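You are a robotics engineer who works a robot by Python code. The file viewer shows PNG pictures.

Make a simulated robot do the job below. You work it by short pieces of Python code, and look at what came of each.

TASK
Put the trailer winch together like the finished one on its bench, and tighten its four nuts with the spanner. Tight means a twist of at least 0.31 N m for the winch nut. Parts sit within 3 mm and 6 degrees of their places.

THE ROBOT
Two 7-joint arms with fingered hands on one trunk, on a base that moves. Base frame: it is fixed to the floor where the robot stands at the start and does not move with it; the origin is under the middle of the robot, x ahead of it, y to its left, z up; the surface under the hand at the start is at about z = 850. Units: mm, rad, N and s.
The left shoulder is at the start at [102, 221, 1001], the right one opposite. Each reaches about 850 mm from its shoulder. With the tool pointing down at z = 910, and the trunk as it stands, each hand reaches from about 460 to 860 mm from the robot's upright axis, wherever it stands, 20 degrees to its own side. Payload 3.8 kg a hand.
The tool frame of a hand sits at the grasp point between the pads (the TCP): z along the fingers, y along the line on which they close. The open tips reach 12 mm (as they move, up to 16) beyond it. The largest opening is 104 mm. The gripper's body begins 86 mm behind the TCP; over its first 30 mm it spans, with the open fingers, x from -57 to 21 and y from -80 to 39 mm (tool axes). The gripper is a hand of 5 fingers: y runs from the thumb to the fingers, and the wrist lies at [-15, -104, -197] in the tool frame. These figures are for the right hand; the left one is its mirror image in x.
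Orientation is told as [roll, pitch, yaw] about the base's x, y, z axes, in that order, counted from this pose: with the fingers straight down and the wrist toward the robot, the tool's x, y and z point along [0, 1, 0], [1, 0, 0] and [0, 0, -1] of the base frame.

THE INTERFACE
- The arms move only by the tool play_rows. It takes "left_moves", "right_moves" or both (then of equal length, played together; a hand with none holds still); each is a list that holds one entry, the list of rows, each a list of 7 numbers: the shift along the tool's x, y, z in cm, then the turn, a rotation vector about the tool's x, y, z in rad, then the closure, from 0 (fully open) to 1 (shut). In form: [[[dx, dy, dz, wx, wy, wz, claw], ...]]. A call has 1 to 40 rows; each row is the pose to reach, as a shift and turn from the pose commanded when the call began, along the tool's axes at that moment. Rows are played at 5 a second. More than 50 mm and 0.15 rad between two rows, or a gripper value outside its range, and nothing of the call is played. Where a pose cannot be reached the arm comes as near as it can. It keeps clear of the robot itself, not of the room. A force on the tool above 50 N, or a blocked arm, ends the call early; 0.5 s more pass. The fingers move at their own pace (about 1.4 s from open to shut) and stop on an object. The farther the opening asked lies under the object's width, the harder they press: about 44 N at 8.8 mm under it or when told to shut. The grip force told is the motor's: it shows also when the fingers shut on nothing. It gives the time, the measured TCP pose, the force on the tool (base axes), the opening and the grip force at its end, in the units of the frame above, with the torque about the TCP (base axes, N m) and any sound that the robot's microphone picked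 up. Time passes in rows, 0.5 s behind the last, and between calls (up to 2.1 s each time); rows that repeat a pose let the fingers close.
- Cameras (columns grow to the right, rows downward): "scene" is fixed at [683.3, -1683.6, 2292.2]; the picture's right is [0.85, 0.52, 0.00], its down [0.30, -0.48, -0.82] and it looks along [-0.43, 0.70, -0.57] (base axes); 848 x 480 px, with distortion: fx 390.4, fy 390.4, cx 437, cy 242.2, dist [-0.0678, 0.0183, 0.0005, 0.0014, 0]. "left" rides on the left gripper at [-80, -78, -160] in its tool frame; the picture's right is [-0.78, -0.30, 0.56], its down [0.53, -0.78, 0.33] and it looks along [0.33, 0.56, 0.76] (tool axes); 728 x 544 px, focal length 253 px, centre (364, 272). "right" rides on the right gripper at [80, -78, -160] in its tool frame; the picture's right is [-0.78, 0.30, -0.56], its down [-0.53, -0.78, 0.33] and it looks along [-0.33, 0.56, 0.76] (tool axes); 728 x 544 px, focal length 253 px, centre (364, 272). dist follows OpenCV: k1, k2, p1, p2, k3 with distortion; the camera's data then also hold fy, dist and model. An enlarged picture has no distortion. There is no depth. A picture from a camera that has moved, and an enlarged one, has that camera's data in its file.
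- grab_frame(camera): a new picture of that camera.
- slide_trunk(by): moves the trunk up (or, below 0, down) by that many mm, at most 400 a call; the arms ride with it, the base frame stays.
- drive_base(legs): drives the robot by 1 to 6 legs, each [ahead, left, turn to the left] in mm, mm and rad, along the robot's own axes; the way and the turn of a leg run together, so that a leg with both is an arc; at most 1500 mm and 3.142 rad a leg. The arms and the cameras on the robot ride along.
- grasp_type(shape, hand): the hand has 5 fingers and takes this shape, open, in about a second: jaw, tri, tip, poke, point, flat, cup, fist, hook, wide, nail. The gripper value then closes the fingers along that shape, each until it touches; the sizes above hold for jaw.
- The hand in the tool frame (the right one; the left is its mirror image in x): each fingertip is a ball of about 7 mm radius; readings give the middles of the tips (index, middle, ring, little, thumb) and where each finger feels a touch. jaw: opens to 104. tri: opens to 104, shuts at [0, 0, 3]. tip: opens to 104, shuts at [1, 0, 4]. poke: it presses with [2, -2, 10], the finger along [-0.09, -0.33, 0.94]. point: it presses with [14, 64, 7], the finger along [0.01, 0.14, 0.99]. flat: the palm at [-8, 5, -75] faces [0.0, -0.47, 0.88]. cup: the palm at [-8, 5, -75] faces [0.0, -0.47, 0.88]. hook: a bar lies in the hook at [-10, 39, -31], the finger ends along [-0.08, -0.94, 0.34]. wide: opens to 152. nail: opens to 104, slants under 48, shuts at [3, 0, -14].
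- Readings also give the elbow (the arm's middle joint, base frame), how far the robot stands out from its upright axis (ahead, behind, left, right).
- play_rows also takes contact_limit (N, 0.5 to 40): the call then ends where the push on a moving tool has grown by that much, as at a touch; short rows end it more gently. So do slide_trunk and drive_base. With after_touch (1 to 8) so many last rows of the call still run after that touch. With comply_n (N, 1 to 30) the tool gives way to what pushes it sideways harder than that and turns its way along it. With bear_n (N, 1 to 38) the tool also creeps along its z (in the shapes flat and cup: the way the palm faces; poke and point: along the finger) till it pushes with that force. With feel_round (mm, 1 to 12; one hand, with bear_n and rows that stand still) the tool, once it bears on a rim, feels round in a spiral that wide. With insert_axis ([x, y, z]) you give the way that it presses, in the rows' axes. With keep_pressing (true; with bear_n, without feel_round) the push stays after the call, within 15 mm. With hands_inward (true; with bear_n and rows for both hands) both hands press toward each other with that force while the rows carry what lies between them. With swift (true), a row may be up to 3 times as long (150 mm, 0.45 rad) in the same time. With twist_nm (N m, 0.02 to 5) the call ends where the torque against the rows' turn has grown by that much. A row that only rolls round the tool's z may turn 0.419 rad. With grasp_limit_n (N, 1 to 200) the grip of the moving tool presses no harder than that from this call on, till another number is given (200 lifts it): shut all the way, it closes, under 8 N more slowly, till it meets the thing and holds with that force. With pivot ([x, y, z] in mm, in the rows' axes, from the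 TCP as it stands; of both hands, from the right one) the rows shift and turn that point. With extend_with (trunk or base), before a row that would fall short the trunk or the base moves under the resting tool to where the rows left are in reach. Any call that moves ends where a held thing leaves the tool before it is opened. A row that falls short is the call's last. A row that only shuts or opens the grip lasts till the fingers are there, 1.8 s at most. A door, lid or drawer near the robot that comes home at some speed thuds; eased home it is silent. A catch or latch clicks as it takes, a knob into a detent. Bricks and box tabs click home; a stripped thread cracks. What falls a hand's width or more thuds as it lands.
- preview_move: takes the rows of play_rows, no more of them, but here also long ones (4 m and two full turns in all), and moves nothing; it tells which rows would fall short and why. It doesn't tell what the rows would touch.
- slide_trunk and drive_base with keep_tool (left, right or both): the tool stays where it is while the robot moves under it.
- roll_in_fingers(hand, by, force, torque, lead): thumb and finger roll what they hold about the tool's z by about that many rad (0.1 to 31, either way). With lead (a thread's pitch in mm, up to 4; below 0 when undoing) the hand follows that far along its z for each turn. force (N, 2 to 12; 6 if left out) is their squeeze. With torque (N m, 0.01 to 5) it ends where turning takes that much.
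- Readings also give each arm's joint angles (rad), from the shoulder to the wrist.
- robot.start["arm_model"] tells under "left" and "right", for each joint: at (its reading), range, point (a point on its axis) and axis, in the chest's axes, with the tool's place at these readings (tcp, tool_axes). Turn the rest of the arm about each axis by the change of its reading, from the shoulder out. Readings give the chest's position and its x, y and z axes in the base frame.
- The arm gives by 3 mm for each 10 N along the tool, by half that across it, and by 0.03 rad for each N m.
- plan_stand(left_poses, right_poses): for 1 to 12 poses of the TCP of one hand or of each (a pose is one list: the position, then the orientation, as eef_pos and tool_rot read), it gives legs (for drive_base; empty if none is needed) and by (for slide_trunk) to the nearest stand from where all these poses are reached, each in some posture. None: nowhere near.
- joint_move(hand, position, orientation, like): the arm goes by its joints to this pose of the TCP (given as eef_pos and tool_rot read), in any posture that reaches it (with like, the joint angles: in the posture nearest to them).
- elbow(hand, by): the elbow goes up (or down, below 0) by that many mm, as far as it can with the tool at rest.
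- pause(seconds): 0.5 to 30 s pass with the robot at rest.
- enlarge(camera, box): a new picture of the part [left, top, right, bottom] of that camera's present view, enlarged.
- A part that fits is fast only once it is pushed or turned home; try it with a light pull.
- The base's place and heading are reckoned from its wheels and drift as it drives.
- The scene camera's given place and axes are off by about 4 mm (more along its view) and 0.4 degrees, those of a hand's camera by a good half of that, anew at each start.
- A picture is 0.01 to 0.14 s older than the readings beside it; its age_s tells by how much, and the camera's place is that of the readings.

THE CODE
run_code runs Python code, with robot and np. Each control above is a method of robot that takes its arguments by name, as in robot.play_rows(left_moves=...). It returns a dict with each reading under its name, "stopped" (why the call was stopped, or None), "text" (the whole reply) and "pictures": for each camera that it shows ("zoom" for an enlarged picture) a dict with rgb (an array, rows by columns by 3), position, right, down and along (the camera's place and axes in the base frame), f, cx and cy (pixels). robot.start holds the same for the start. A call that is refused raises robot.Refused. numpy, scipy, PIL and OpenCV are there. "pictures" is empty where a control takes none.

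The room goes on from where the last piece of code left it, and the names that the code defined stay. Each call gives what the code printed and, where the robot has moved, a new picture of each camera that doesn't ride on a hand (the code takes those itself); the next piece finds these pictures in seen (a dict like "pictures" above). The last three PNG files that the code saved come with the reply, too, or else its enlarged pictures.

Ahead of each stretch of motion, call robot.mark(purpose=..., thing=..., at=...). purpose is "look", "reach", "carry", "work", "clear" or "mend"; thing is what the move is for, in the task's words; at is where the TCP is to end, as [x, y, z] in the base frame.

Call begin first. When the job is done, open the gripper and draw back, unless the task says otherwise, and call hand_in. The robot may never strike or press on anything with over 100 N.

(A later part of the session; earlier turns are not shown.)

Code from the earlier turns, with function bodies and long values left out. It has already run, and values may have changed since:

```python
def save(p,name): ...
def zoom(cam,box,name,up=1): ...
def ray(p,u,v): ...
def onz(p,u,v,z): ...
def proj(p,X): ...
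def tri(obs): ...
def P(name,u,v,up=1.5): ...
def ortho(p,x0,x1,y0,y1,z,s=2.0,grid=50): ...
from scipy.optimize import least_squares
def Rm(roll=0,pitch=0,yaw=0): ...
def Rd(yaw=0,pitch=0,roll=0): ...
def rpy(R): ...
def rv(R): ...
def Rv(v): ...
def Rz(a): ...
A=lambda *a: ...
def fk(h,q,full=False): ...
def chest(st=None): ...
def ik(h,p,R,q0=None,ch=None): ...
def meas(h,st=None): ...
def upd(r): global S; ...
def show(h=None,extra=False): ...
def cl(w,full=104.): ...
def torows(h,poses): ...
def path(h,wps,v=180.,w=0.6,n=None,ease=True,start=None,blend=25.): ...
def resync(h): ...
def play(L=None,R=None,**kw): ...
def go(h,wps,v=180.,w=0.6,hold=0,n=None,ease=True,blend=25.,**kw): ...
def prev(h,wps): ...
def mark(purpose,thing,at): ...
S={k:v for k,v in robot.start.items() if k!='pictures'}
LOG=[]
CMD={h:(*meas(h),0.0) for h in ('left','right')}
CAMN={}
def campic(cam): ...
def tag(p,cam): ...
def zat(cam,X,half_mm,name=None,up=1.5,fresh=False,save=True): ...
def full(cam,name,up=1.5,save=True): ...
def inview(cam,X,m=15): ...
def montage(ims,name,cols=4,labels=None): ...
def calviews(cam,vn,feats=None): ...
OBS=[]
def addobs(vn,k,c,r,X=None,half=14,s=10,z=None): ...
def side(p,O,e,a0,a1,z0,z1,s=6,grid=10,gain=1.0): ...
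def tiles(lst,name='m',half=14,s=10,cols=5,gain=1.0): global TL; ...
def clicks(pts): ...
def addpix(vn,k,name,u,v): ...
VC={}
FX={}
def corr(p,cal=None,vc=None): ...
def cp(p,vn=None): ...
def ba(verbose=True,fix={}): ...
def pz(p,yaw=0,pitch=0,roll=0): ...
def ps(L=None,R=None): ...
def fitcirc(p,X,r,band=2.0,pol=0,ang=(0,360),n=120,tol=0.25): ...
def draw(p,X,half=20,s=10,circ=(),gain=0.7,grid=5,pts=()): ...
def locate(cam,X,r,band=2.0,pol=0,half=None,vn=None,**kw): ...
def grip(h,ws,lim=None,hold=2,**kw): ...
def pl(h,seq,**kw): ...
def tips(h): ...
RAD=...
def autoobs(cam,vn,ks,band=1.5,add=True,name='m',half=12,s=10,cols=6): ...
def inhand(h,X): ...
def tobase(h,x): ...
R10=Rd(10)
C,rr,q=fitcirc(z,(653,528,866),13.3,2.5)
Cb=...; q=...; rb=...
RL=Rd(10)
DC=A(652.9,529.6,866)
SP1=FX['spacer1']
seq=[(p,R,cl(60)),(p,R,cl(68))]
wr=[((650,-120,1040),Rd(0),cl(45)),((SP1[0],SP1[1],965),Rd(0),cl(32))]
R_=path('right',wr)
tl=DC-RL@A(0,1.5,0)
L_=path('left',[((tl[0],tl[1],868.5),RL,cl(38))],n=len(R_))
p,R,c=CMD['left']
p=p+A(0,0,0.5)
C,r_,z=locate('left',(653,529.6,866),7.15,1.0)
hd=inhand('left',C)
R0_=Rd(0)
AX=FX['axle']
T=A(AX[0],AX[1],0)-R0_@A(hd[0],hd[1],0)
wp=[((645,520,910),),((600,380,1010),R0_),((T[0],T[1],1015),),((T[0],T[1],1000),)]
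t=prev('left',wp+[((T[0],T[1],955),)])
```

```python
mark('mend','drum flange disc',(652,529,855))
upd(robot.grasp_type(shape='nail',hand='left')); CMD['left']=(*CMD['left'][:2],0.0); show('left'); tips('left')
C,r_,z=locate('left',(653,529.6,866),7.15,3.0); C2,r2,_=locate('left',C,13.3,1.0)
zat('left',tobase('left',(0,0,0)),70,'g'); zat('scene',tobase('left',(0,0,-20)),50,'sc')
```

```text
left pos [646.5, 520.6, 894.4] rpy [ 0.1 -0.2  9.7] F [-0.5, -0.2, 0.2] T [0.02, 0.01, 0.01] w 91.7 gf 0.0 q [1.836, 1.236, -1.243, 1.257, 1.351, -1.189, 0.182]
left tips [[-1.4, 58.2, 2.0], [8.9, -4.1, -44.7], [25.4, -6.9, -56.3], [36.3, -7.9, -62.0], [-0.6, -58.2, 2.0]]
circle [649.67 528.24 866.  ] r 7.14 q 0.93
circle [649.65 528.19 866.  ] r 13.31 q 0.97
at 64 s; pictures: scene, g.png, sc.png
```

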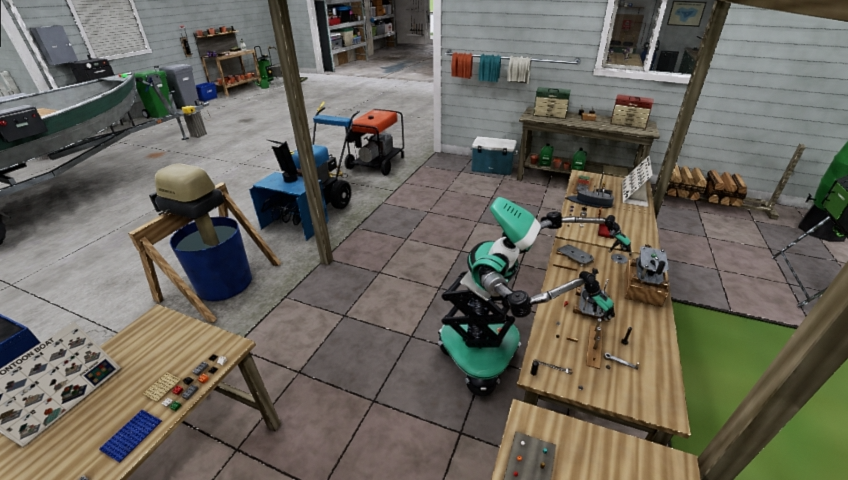

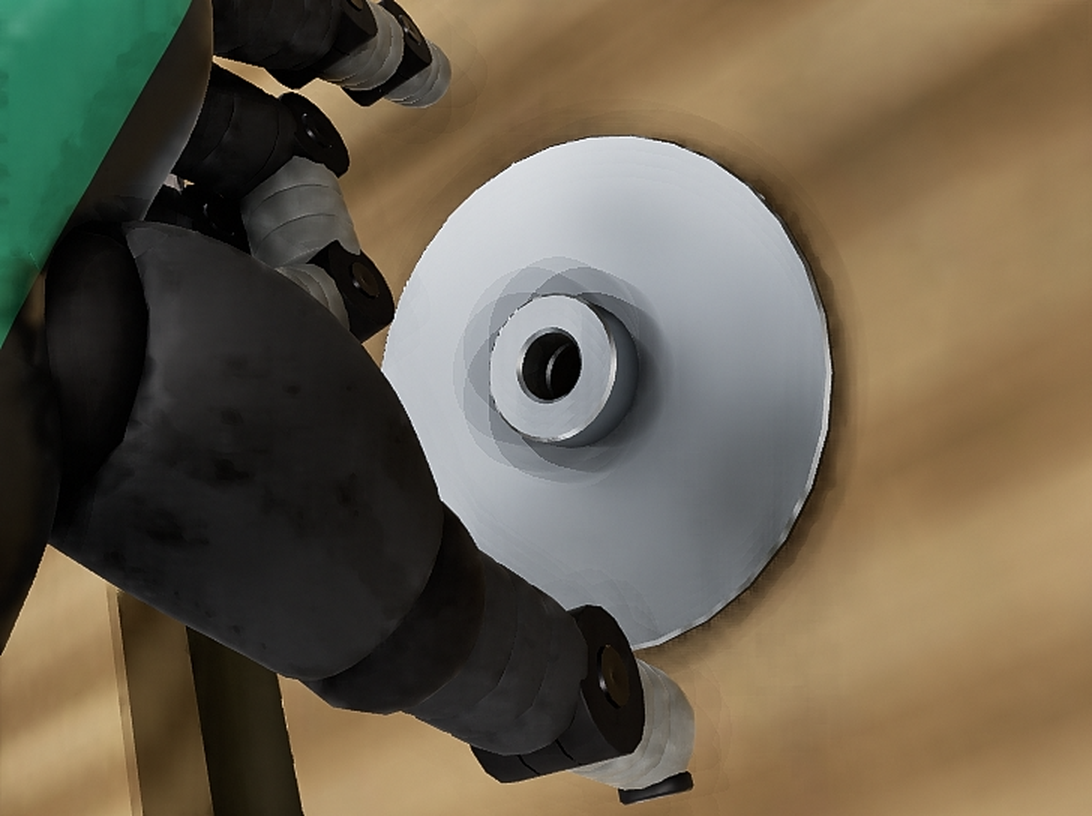

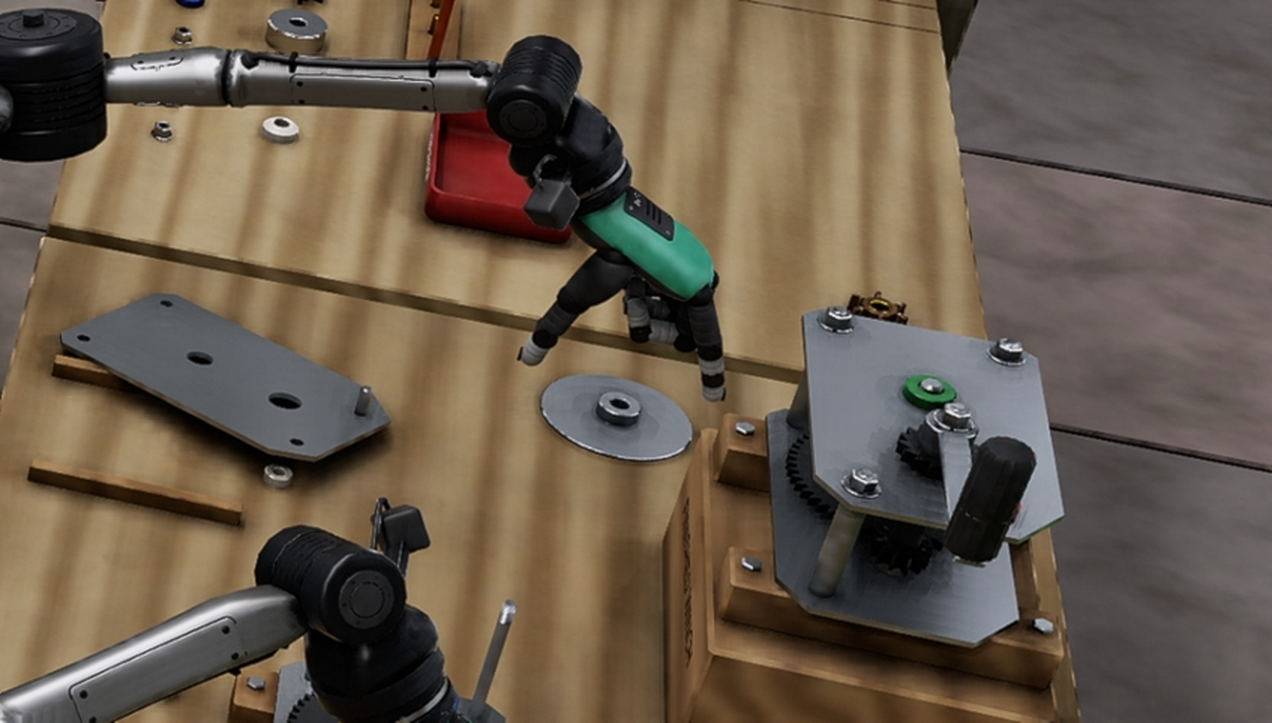

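```python
DC=A(649.7,528.2,866); resync('left')
t=DC-RL@A(-1.5,0,0)
go('left',[((t[0],t[1],885),RL,cl(45)),((t[0],t[1],872),RL,cl(38))],v=60,hold=1); show('left'); tips('left')
zat('left',tobase('left',(0,0,0)),35,'g'); zat('scene',tobase('left',(0,0,-20)),30,'sc')
```

```text
left pos [649.8, 528.7, 873.2] rpy [ 0.1 -0.2  9.7] F [-0.4, 0.2, 0.2] T [-0.01, 0.0, 0.05] w 39.4 gf 0.0 q [1.791, 1.236, -1.246, 1.227, 1.361, -1.134, 0.157]
   | left joints allow a turn about the tool's z of: [0.873, -1.745]
left tips [[-1.7, 26.2, -14.4], [9.1, -3.4, -46.7], [24.3, -7.1, -54.0], [36.3, -7.9, -62.0], [-1.6, -26.7, -14.9]]
at 73 s; pictures: scene, g.png, sc.png
```

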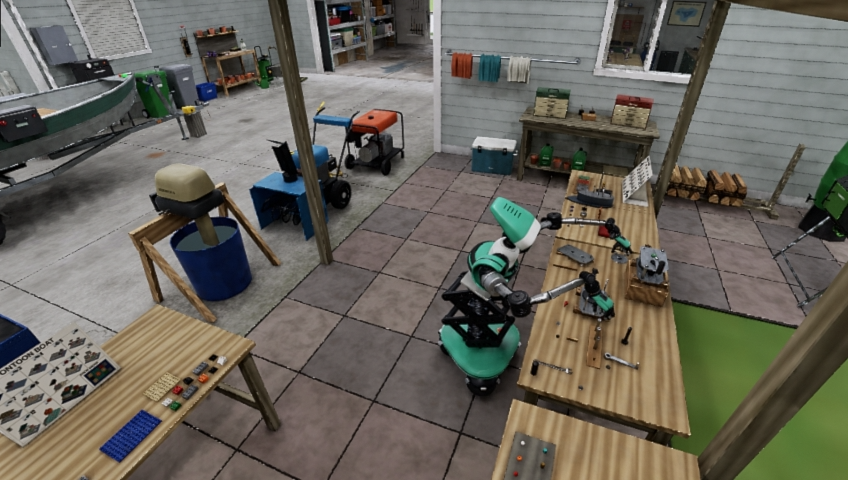

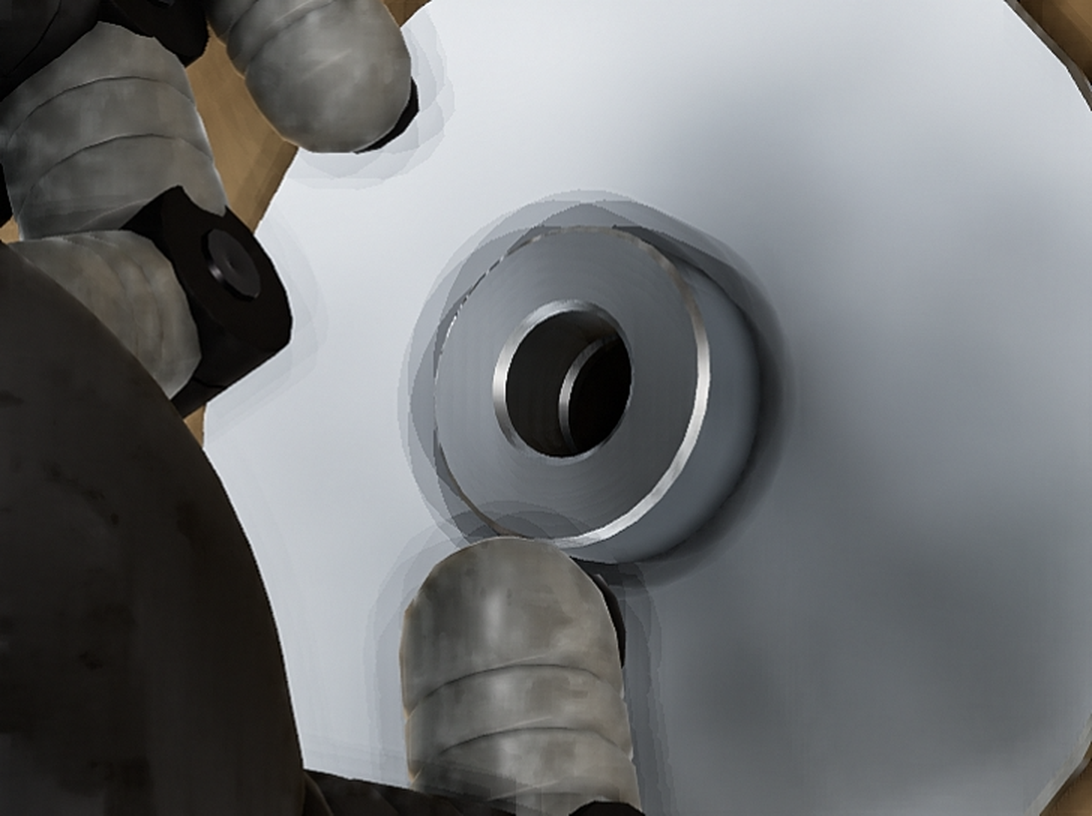

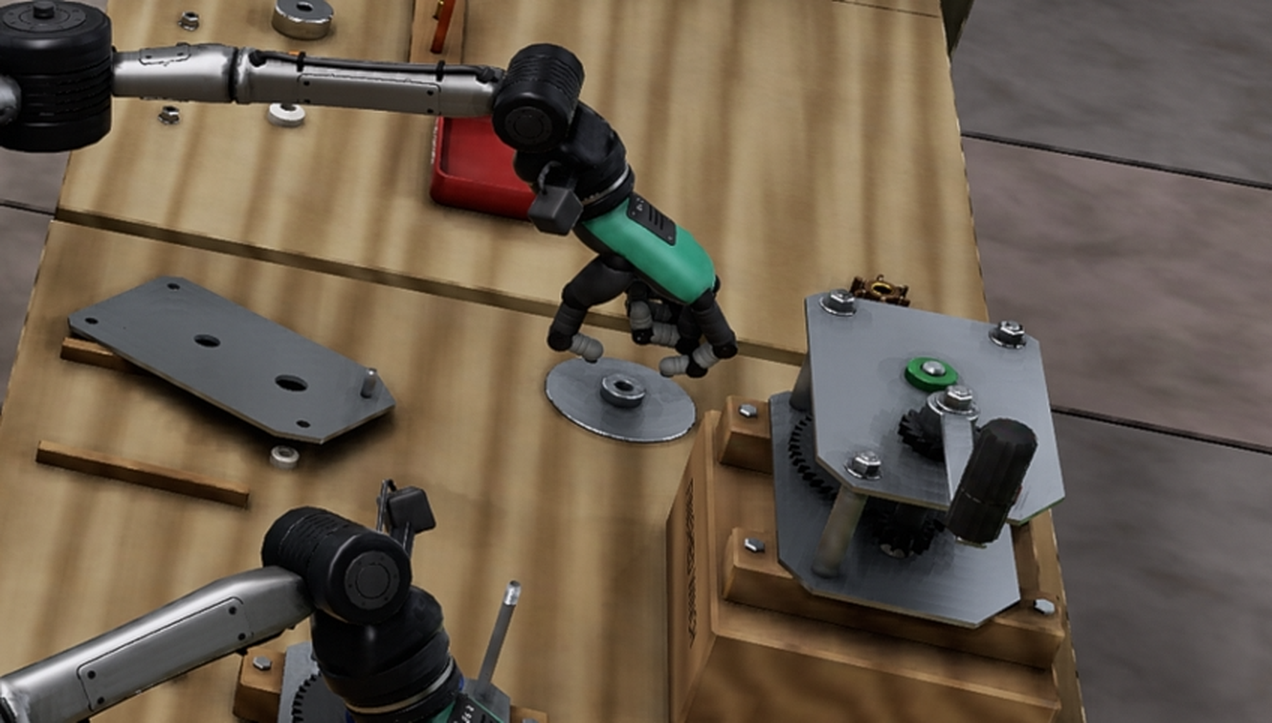

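```python
p,R,c=CMD['left']
pl('left',[(p-A(0,0,k),R,c) for k in (5,10,15,20,23,25,27,29,31)],contact_limit=2.5); show('left'); tips('left')
zat('scene',tobase('left',(0,0,-20)),30,'sc')
```

```text
STOPPED: stopped in row 9 (left hand): the force on the tool changed by as much as was asked; the commanded pose now lies on the row's line, as far along as the tool got
left pos [648.9, 527.8, 845.4] rpy [ 0.1 -0.1  9.7] F [-0.2, -0.1, -0.6] T [0.01, 0.03, 0.02] w 31.8 gf 11.1 q [1.73, 1.248, -1.253, 1.244, 1.361, -1.072, 0.171]
   | left_touch: [[-0.6, 14.4, -15.0], -, -, -, [-0.4, -13.4, -12.3]]
   | left joints allow a turn about the tool's z of: [0.873, -1.745]
   | stopped in row 9 (left hand): the force on the tool changed by as much as was asked; the commanded pose now lies on the row's line, as far along as the tool got
left tips [[-2.8, 18.2, -16.0], [9.3, -3.0, -50.8], [25.3, -7.1, -58.0], [35.7, -8.3, -63.8], [-2.6, -20.1, -17.1]]
at 76 s; pictures: scene, sc.png
```

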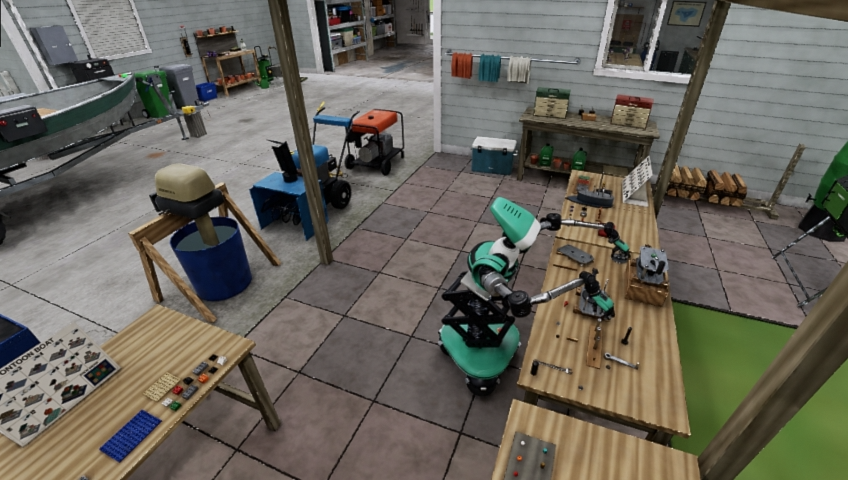

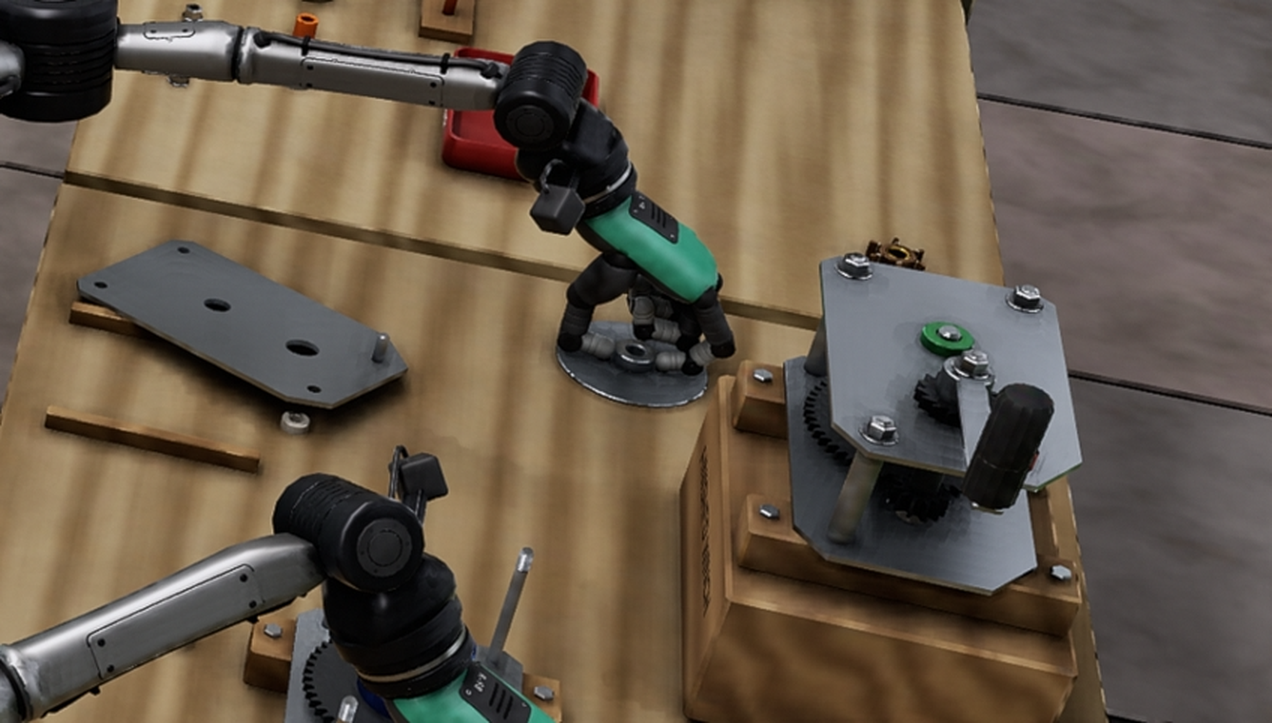

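```python
print([(l_['time'],l_['left_gripper_width']) for l_ in LOG[-6:]]); print(CMD['left'][2])
C,r_,z=locate('left',(649.7,528.2,866),7.15,1.0); print(inhand('left',C))
p,R,c=CMD['left']; c=0.75
mark('carry','drum flange disc',(AX[0],AX[1],939))
pl('left',[(p+A(0,0,k),R,c) for k in (0,6,14,22,30,30)]); show('left'); tips('left')
zat('left',tobase('left',(0,0,-15)),35,'g')
```

```text
[(57.7, 38.9), (59.6, 25.7), (60.8, 17.4), (61.7, 91.7), (73.1, 39.4), (75.5, 31.8)]
0.6346153846153846
circle [649.46 528.32 866.  ] r 7.14 q 0.97
[  0.46    0.665 -20.598]
STOPPED: stopped in row 6 (left hand): the held thing left the tool; the commanded pose is now the measured one
left pos [649.1, 528.3, 868.5] rpy [ 0.1 -0.2  9.7] F [-0.5, 0.7, 0.0] T [0.01, 0.0, -0.03] w 25.9 gf 0.1 q [1.763, 1.236, -1.223, 1.232, 1.354, -1.129, 0.161]
   | left joints allow a turn about the tool's z of: [0.873, -1.745]
   | stopped in row 6 (left hand): the held thing left the tool; the commanded pose is now the measured one
left tips [[-3.4, 20.8, -14.0], [9.3, -3.7, -47.5], [25.1, -7.6, -54.7], [36.1, -7.7, -62.8], [-2.0, -20.4, -15.6]]
at 77 s; pictures: scene, g.png
```

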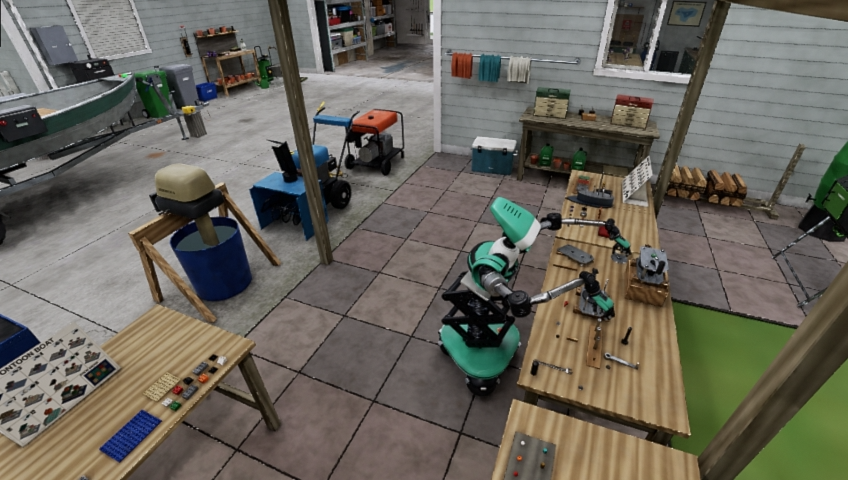

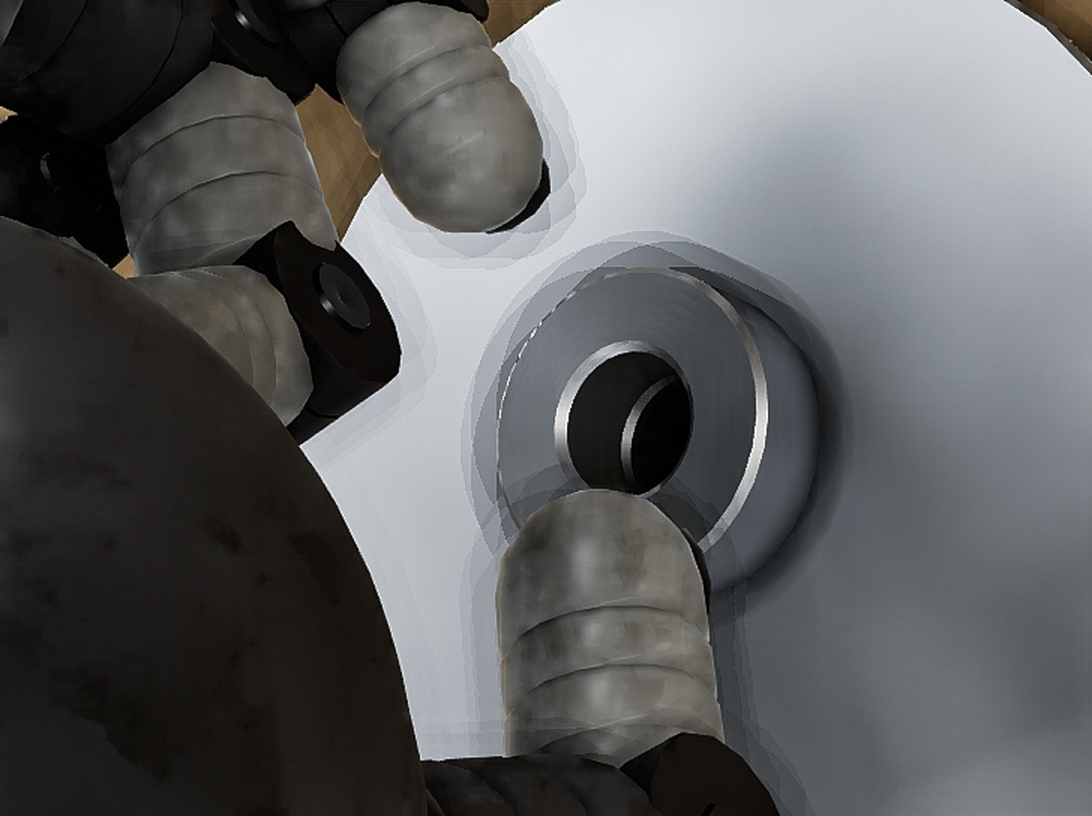

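```python
C,r_,z=locate('left',(649.5,528.3,866),7.15,1.5)
mark('mend','drum flange disc',(C[0],C[1],847))
resync('left'); t=C-RL@A(-2.5,0,0); c=cl(38)
seq=[(A(t[0],t[1],z_),RL,c) for z_ in (868,864,857,851,851)]
pl('left',seq); show('left'); tips('left'); print(S['time'])
p,R,c=CMD['left']
pl('left',[(p,R,c)]*5,bear_n=3); show('left'); tips('left'); print(S['time'])
p,R,c=CMD['left']
pl('left',[(p,R,1.0)]*5,bear_n=3,grasp_limit_n=8); show('left'); tips('left'); print(S['time'])
zat('left',tobase('left',(0,0,-15)),35,'g')
```

```text
circle [648.78 529.19 866.  ] r 6.51 q 0.68
left pos [647.7, 532.3, 850.7] rpy [ 0.1 -0.2  9.7] F [-0.9, 0.4, 0.9] T [0.02, -0.01, 0.02] w 37.8 gf 0.0 q [1.724, 1.246, -1.227, 1.234, 1.36, -1.087, 0.157]
   | left joints allow a turn about the tool's z of: [0.873, -1.745]
left tips [[-1.5, 26.5, -13.8], [9.3, -3.7, -47.5], [25.1, -7.6, -54.7], [36.1, -7.7, -62.8], [-0.9, -27.2, -16.2]]
78.3
left pos [649.0, 531.0, 846.5] rpy [ 0.1 -0.3  9.9] F [0.4, 0.9, 2.1] T [-0.02, -0.04, -0.02] w 38.2 gf 0.0 q [1.714, 1.25, -1.227, 1.239, 1.36, -1.073, 0.162]
   | left_mean force: [0.22, 0.33, 0.51]
   | left_touch: [[-4.5, 22.6, -8.2], -, -, -, -]
   | right_mean force: [0.09, -0.08, -0.12]
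   | left joints allow a turn about the tool's z of: [0.873, -1.745]
left tips [[-1.5, 26.5, -13.8], [9.3, -3.7, -47.5], [25.1, -7.6, -54.7], [36.1, -7.7, -62.8], [-0.9, -27.2, -16.2]]
79.8
left pos [649.2, 531.4, 846.2] rpy [ 0.1 -0.3  9.9] F [1.7, 1.1, 2.8] T [0.0, 0.0, 0.02] w 23.8 gf 8.1 q [1.712, 1.248, -1.227, 1.236, 1.36, -1.073, 0.159]
   | left_mean force: [1.21, 0.2, 2.73]
   | left_touch: [[-3.3, 13.7, -12.4], -, -, -, [-2.6, -14.3, -13.8]]
   | right_mean force: [-0.1, 0.08, -0.26]
   | left joints allow a turn about the tool's z of: [0.873, -1.745]
left tips [[-3.7, 18.6, -14.6], [9.5, -3.2, -52.3], [24.6, -7.3, -58.4], [36.5, -8.3, -65.0], [-1.7, -20.7, -15.5]]
81.3
at 81 s; pictures: scene, g.png
```

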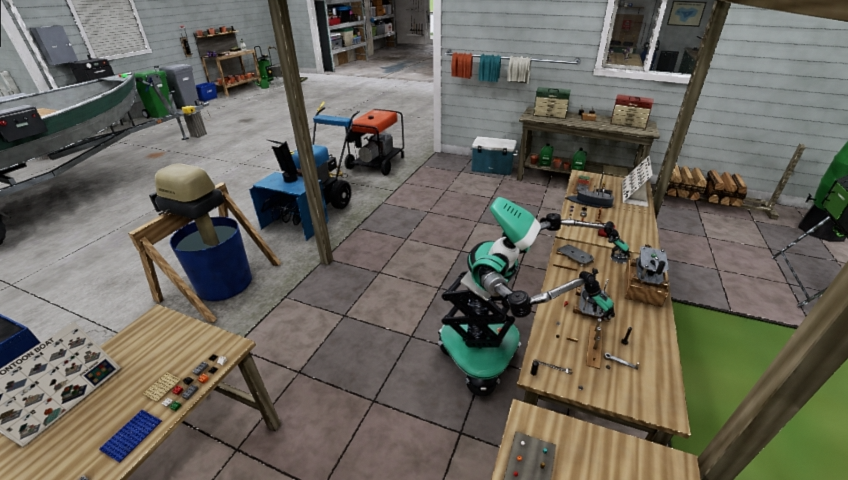

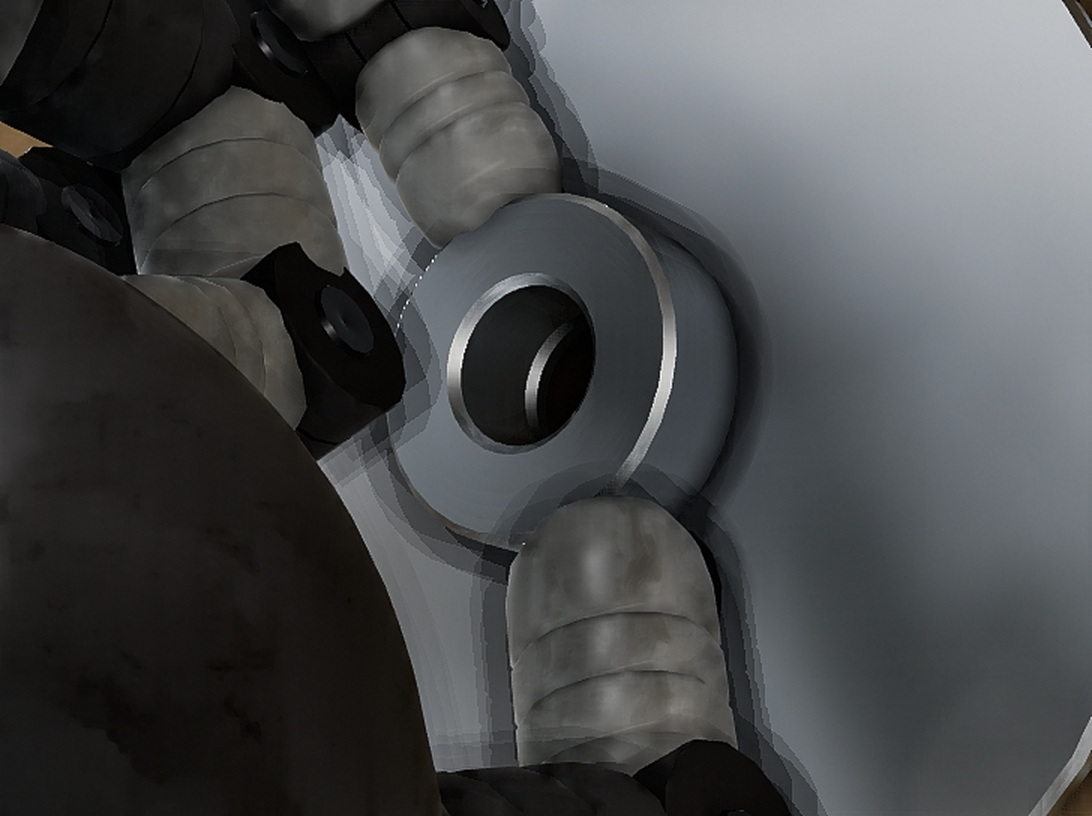

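```python
C,r_,z=locate('left',(649.3,528.8,866),13.3,1.0); hd=inhand('left',C); print(hd)
mark('carry','drum flange disc',(AX[0],AX[1],939))
p,R,c=CMD['left']
r=pl('left',[(p+A(0,0,k),R,1.0) for k in (4,12,20,28,34)]); show('left'); tips('left')
if not r['stopped']:
    T=A(AX[0],AX[1],0)-R0_@A(hd[0],hd[1],0)
    wp=[((635,500,910),),((600,380,995),R0_),((T[0],T[1],998),),((T[0],T[1],980),)]
    go('left',wp,v=150,hold=1); show('left'); tips('left')
zat('left',tobase('left',hd),45,'g'); zat('scene',tobase('left',hd),45,'sc')
```

```text
circle [648.32 528.35 866.  ] r 13.45 q 0.68
[ -2.817  -1.27  -19.814]
left pos [648.8, 532.1, 877.8] rpy [ 0.1 -0.2  9.9] F [0.3, 0.3, -1.3] T [-0.01, 0.01, -0.01] w 23.0 gf 7.4 q [1.766, 1.23, -1.192, 1.216, 1.349, -1.157, 0.143]
   | left_touch: [[-3.1, 14.6, -13.6], -, -, -, [-1.2, -14.4, -14.7]]
   | left joints allow a turn about the tool's z of: [0.873, -1.745]
left tips [[-3.7, 18.6, -14.6], [8.8, -1.8, -58.5], [26.1, -4.6, -64.5], [37.4, -6.5, -69.7], [-1.7, -20.7, -15.5]]
left pos [601.6, 40.9, 979.1] rpy [-0.1  0.1  0.1] F [-0.5, -0.3, -2.0] T [0.01, -0.01, 0.0] w 22.9 gf 7.9 q [2.032, 0.487, -1.258, 1.662, 1.138, -1.665, 1.086]
   | left_touch: [[-3.0, 14.0, -13.9], -, -, -, [-1.3, -13.4, -14.0]]
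   | left joints allow a turn about the tool's z of: [2.269, -1.745]
left tips [[-3.7, 18.6, -14.6], [8.8, -1.8, -58.5], [26.1, -4.6, -64.5], [37.4, -6.5, -69.7], [-1.7, -20.7, -15.5]]
at 88 s; pictures: scene, g.png, sc.png
```

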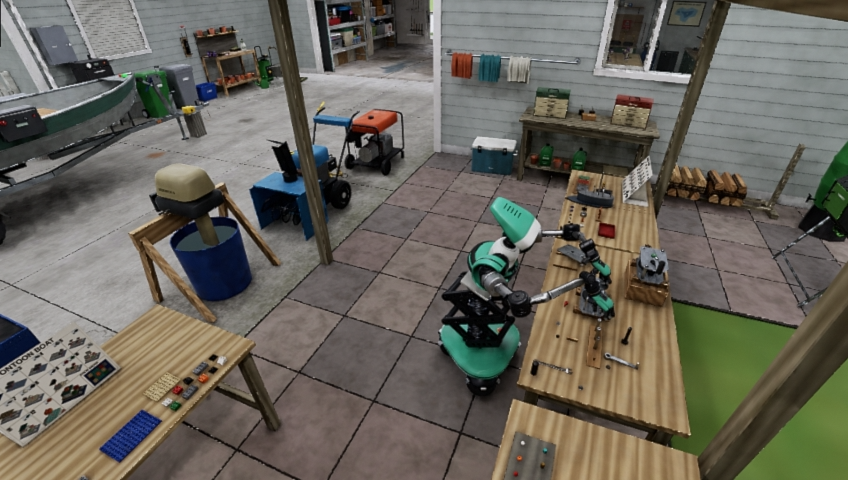

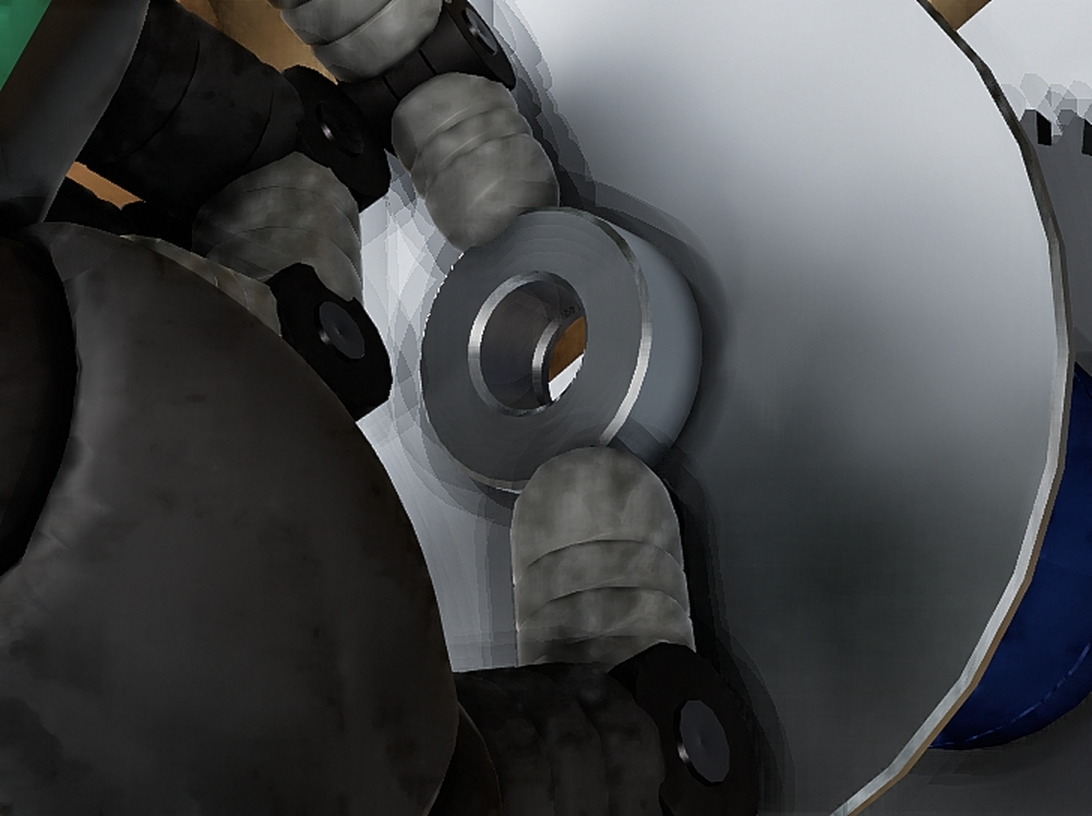

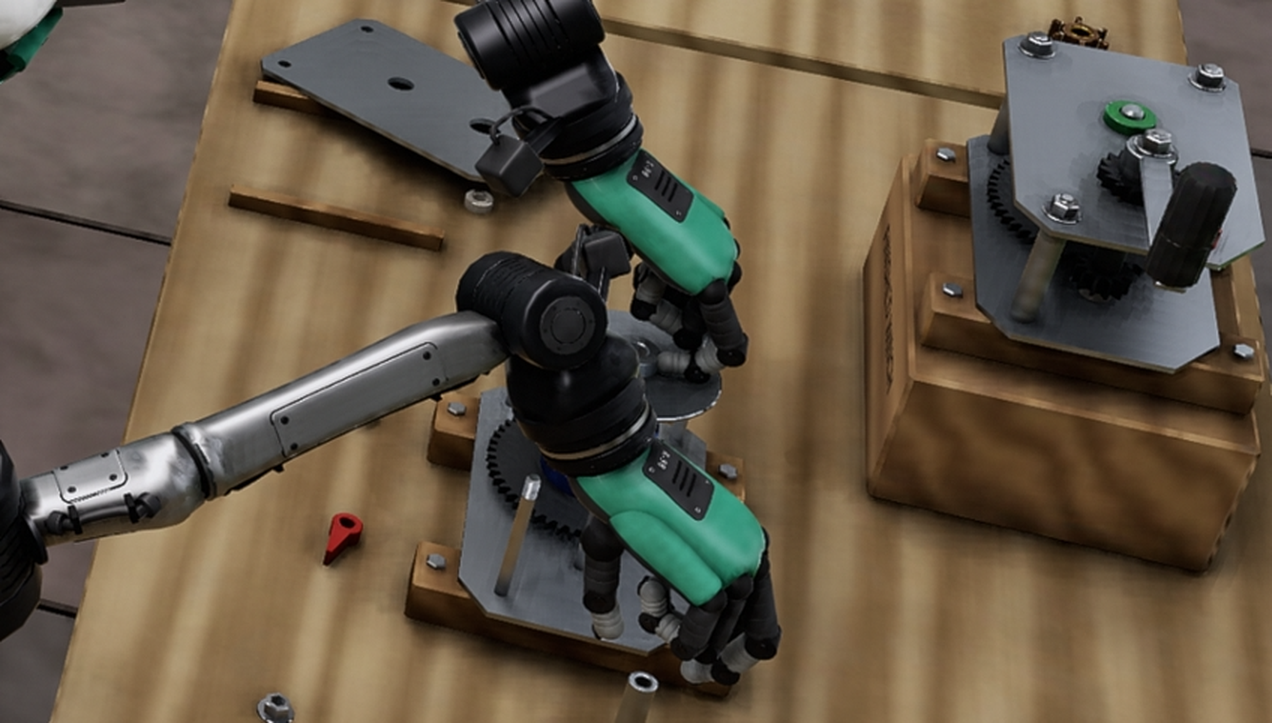

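```python
lib5=r'''
RAD.update({'studA':2.97,'studB':2.97,'studC':2.97,'pin':2.97,'brass':14.8,'pawl':5.14})
NV=[10]
def reg(cam,ks,band=2.0,name='m1',keep=True,sp=0.7,sr=0.0015,qmin=0.8):
    NV[0]+=1; vn=cam[0].upper()+str(NV[0]); campic(cam); CAMN[cam+'_t']=S['time']; good=[]; ims=[]; lb=[]
    for k in ks:
        X,r=FX[k],RAD[k]
        if not inview(cam,X,25): continue
        z0=zat(cam,X,r+6); z=cp(z0)
        try: C,rr,q=fitcirc(z,X,r,band,tol=0.15)
        except Exception: continue
        ok=q>qmin and abs(rr-r)<0.22; h_=max(8,r+3); ims.append(draw(z,X,h_,80/h_,[(C,rr)],grid=0)[:160,:160]); lb.append(k+(' ok' if ok else ' --'))
        if ok: u,v=proj(z,C); good.append((vn,k,z0,u,v)); print(k,(C-X)[:2].round(2),end='; ')
    if name and ims: montage(ims,name,8,lb)
    def res(x):
        out=[x/np.r_[[sp]*3,[sr]*3]]
        for _,k,z0,u,v in good:
            o,d=ray(corr(z0,None,x),u,v); Y=FX[k]-o; out.append((Y-d*(Y@d))/0.2)
        return np.concatenate(out)
    r=least_squares(res,np.zeros(6),x_scale=[1,1,1,.002,.002,.002]); VC[vn]=r.x
    print('\nreg',vn,len(good),(r.x*[1,1,1,1e3,1e3,1e3]).round(1),'res %.2f'%(0.2*np.sqrt((r.fun[6:]**2).sum()/max(1,len(good)))))
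    if keep and len(good)>1: OBS.extend(good)
    return vn
def lower(h,d,dz,step=4.8,lim=5,first=(),**kw):
    p,R,c=CMD[h]; q=p+A(d[0],d[1],0)
    ks=list(first)+list(np.arange((first[-1] if first else 0)+step,dz,step))+[dz]
    return pl(h,[(q-A(0,0,k),R,c) for k in ks],contact_limit=lim,**kw)
'''
open('lib5.py','w').write(lib5); exec(lib5)
vn=reg('left',['pin','studA','studB','studC','pawl','brass'])
H=tobase('left',hd)
z=cp(zat('left',H,22),vn); C,rr,q=fitcirc(z,H,7.15,1.5,tol=.15); print(C,rr,q); C2,r2,q=fitcirc(z,C,13.3,.6,tol=.15); print(C2,r2,q)
z2=cp(zat('left',H-A(0,10,10),55),vn); Cb,rb,q=fitcirc(z2,C-A(0,0,10.5),49.4,2.0,ang=(-150,-10)); print(Cb,rb,q)
montage([draw(z,C,20,12,[(C,rr),(C2,r2)]),draw(z2,Cb,55,4.36,[(Cb,rb)],grid=0)],'m'); print(FX['axle'])
```

```text
pin [-0.79 -1.05]; studB [-0.13 -1.66]; studC [-0.41 -0.74]; pawl [-0.18 -0.97]; 
reg L11 4 [ 0.2  1.   0.8  0.2 -0.3  0.3] res 0.09
[601.52   37.993 998.922] 6.371347356545453 0.6083333333333333
[601.992  38.409 998.922] 13.250426732344133 0.8083333333333333
[602.1    37.815 988.422] 48.98811327971997 0.8916666666666667
[597.934  38.709 976.833]
at 88 s; pictures: m1.png, m.png
```

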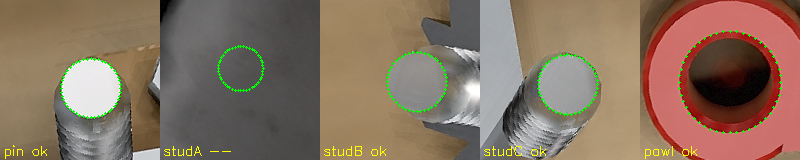

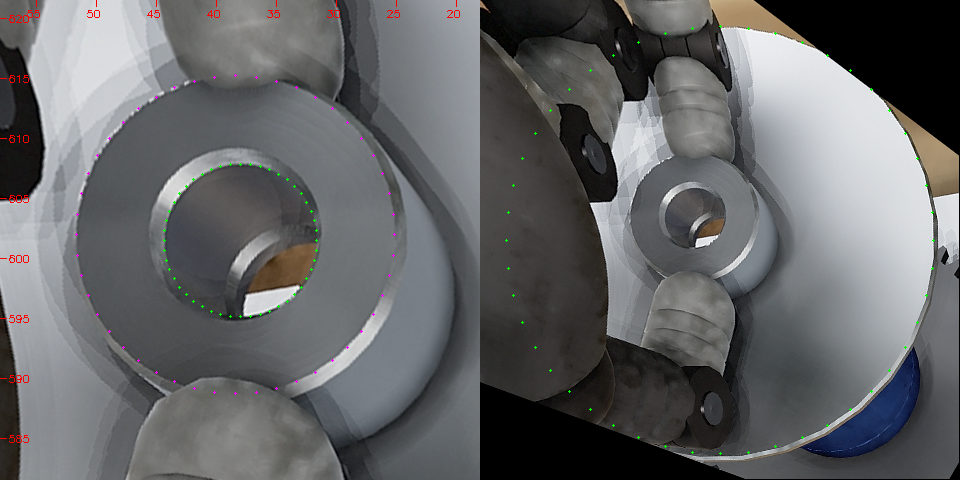

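```python
lower('left',(-3.7,0.6),46,first=(1,3),lim=4); show('left'); tips('left')
zat('left',(598,38,958),45,'g')
```

```text
STOPPED: stopped in row 11 (left hand): the force on the tool changed by as much as was asked; the commanded pose now lies on the row's line, as far along as the tool got
left pos [597.0, 41.9, 939.8] rpy [-0.2  0.1  0.1] F [1.6, 0.6, -0.7] T [-0.04, -0.02, -0.04] w 23.1 gf 7.8 q [1.962, 0.529, -1.295, 1.742, 1.087, -1.616, 1.136]
   | left_touch: [[-2.8, 14.4, -12.7], -, -, -, [-2.2, -14.1, -14.2]]
   | left joints allow a turn about the tool's z of: [2.443, -1.92]
   | stopped in row 11 (left hand): the force on the tool changed by as much as was asked; the commanded pose now lies on the row's line, as far along as the tool got
left tips [[-2.4, 18.9, -13.7], [8.8, -1.8, -58.5], [25.0, -3.6, -66.2], [37.4, -6.5, -69.7], [-2.3, -18.9, -15.5]]
at 90 s; pictures: scene, g.png
```

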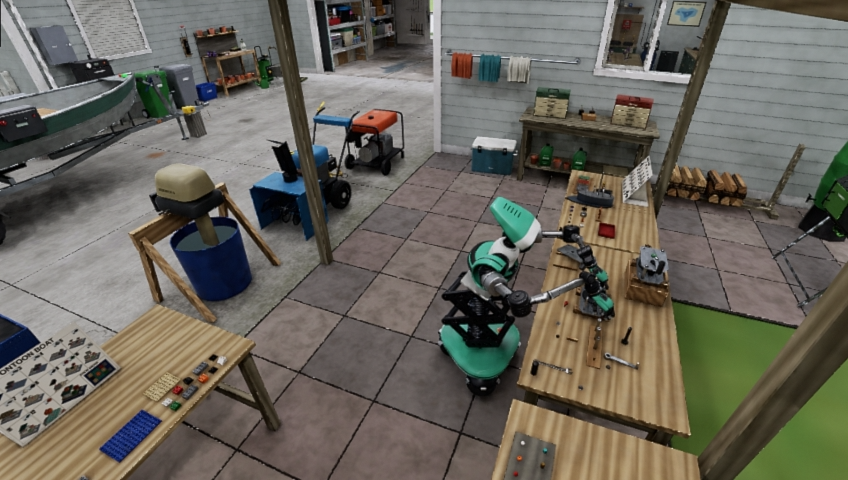

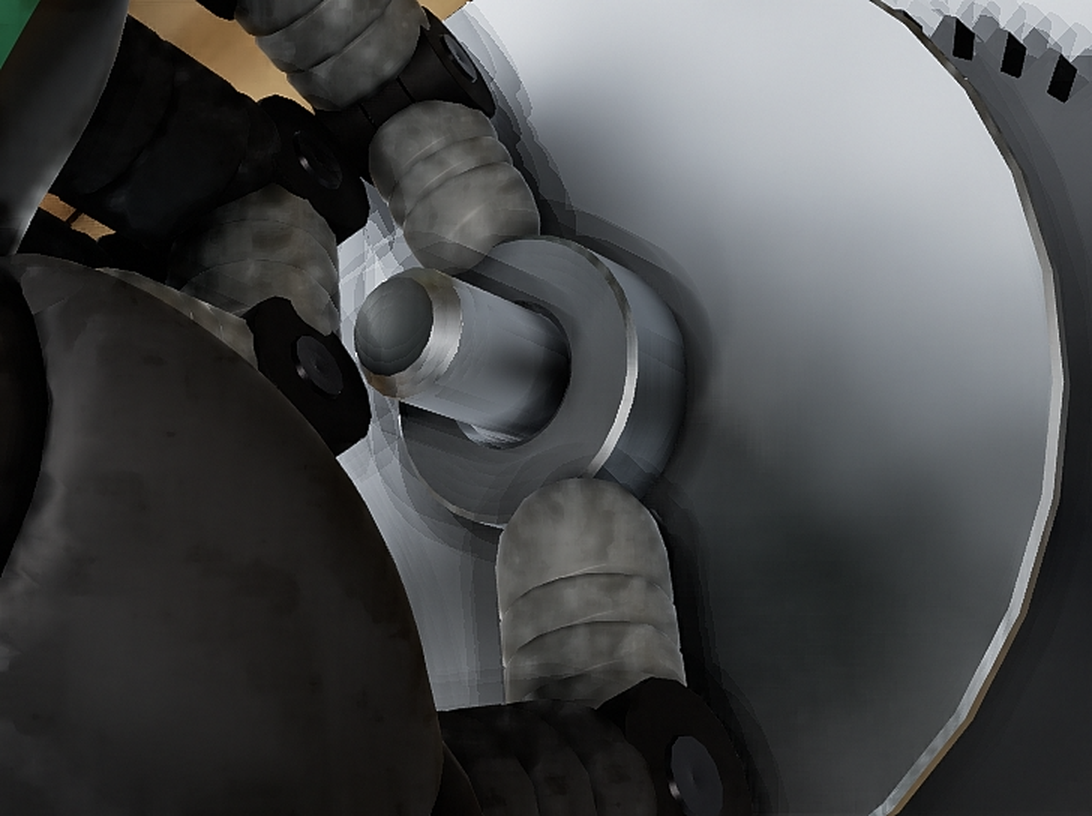

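```python
z=cp(zat('right',FX['spacer1'],14)); C,rr,q=fitcirc(z,FX['spacer1'],7.4,2.0); print(C,rr,q); SP=C.copy()
CV=A(408,418,0)
print(prev('left',[((597,42,1010),),((520,250,1020),Rd(30)),((CV[0],CV[1],950),Rd(69))]))
mark('clear','drum flange disc',(597,42,1010))
p,R,c=CMD['left']; seq=[(p,R,cl(40))]
pl('left',seq+path('left',[((597,42,1005),)],start=seq[-1]))
resync('left'); resync('right'); Rr=Rd(0)
mark('reach','spacer',(SP[0]-1.4,SP[1],923))
L_=path('left',[((520,250,1020),Rd(30)),((CV[0],CV[1],955),Rd(69))])
R_=path('right',[((SP[0]-1.4,SP[1],923),Rr,cl(26))],v=60); p=R_[-1][0]
R_+=[(p,Rr,cl(w)) for w in (24,20,16,12,6,0,0,0)]
play(L=L_,R=R_,grasp_limit_n=10); show(); tips('right')
zat('right',SP,30,'g')
```

```text
[ 660.914 -157.61   932.121] 7.319393558499319 0.925
left hand would fall short: row 3 (row 3: joint 1, 6 at its end (1 is at the shoulder); short by 44.0 mm and 0.14 rad; another posture of the arm reaches the last pose; with extend_with the robot looks for a place from which the rows are in reach)
left fingertips at the last pose, as now bent (base frame): [[417.0, 435.0, 964.0], [398.0, 419.0, 1009.0], [382.0, 423.0, 1016.0], [370.0, 426.0, 1020.0], [403.0, 399.0, 965.0]]
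left pos [431.0, 381.4, 965.8] rpy [-0.2  0.2 60.7] F [-0.3, 0.2, -0.4] T [0.01, 0.01, 0.0] w 41.1 gf 0.1 q [2.798, 1.473, -1.988, 2.264, 1.281, -2.018, 1.632]
right pos [659.2, -155.9, 923.6] rpy [-0.1 -0.1  0.1] F [0.3, -0.2, -0.9] T [0.0, -0.01, 0.0] w 6.8 gf 10.0 q [2.046, 0.754, -1.48, 1.614, -1.939, 1.346, -2.258]
   | left hand out of reach, approached as far as the arm can: row 13 (row 13: joint 1, 6 at its end (1 is at the shoulder); short by 18.0 mm and 0.052 rad)
   | right_touch: [[4.6, 7.5, 3.7], [-5.2, 7.6, 4.4], -, -, [-0.3, -4.6, 2.7]]
   | left joints allow a turn about the tool's z of: [3.491, 0.0]
   | right joints allow a turn about the tool's z of: [1.92, -0.524]
right tips [[8.6, 10.0, 4.7], [-9.7, 10.8, 3.7], [-25.2, -7.6, -57.2], [-36.1, -7.9, -64.2], [0.1, -11.8, 3.8]]
at 96 s; pictures: scene, g.png
```

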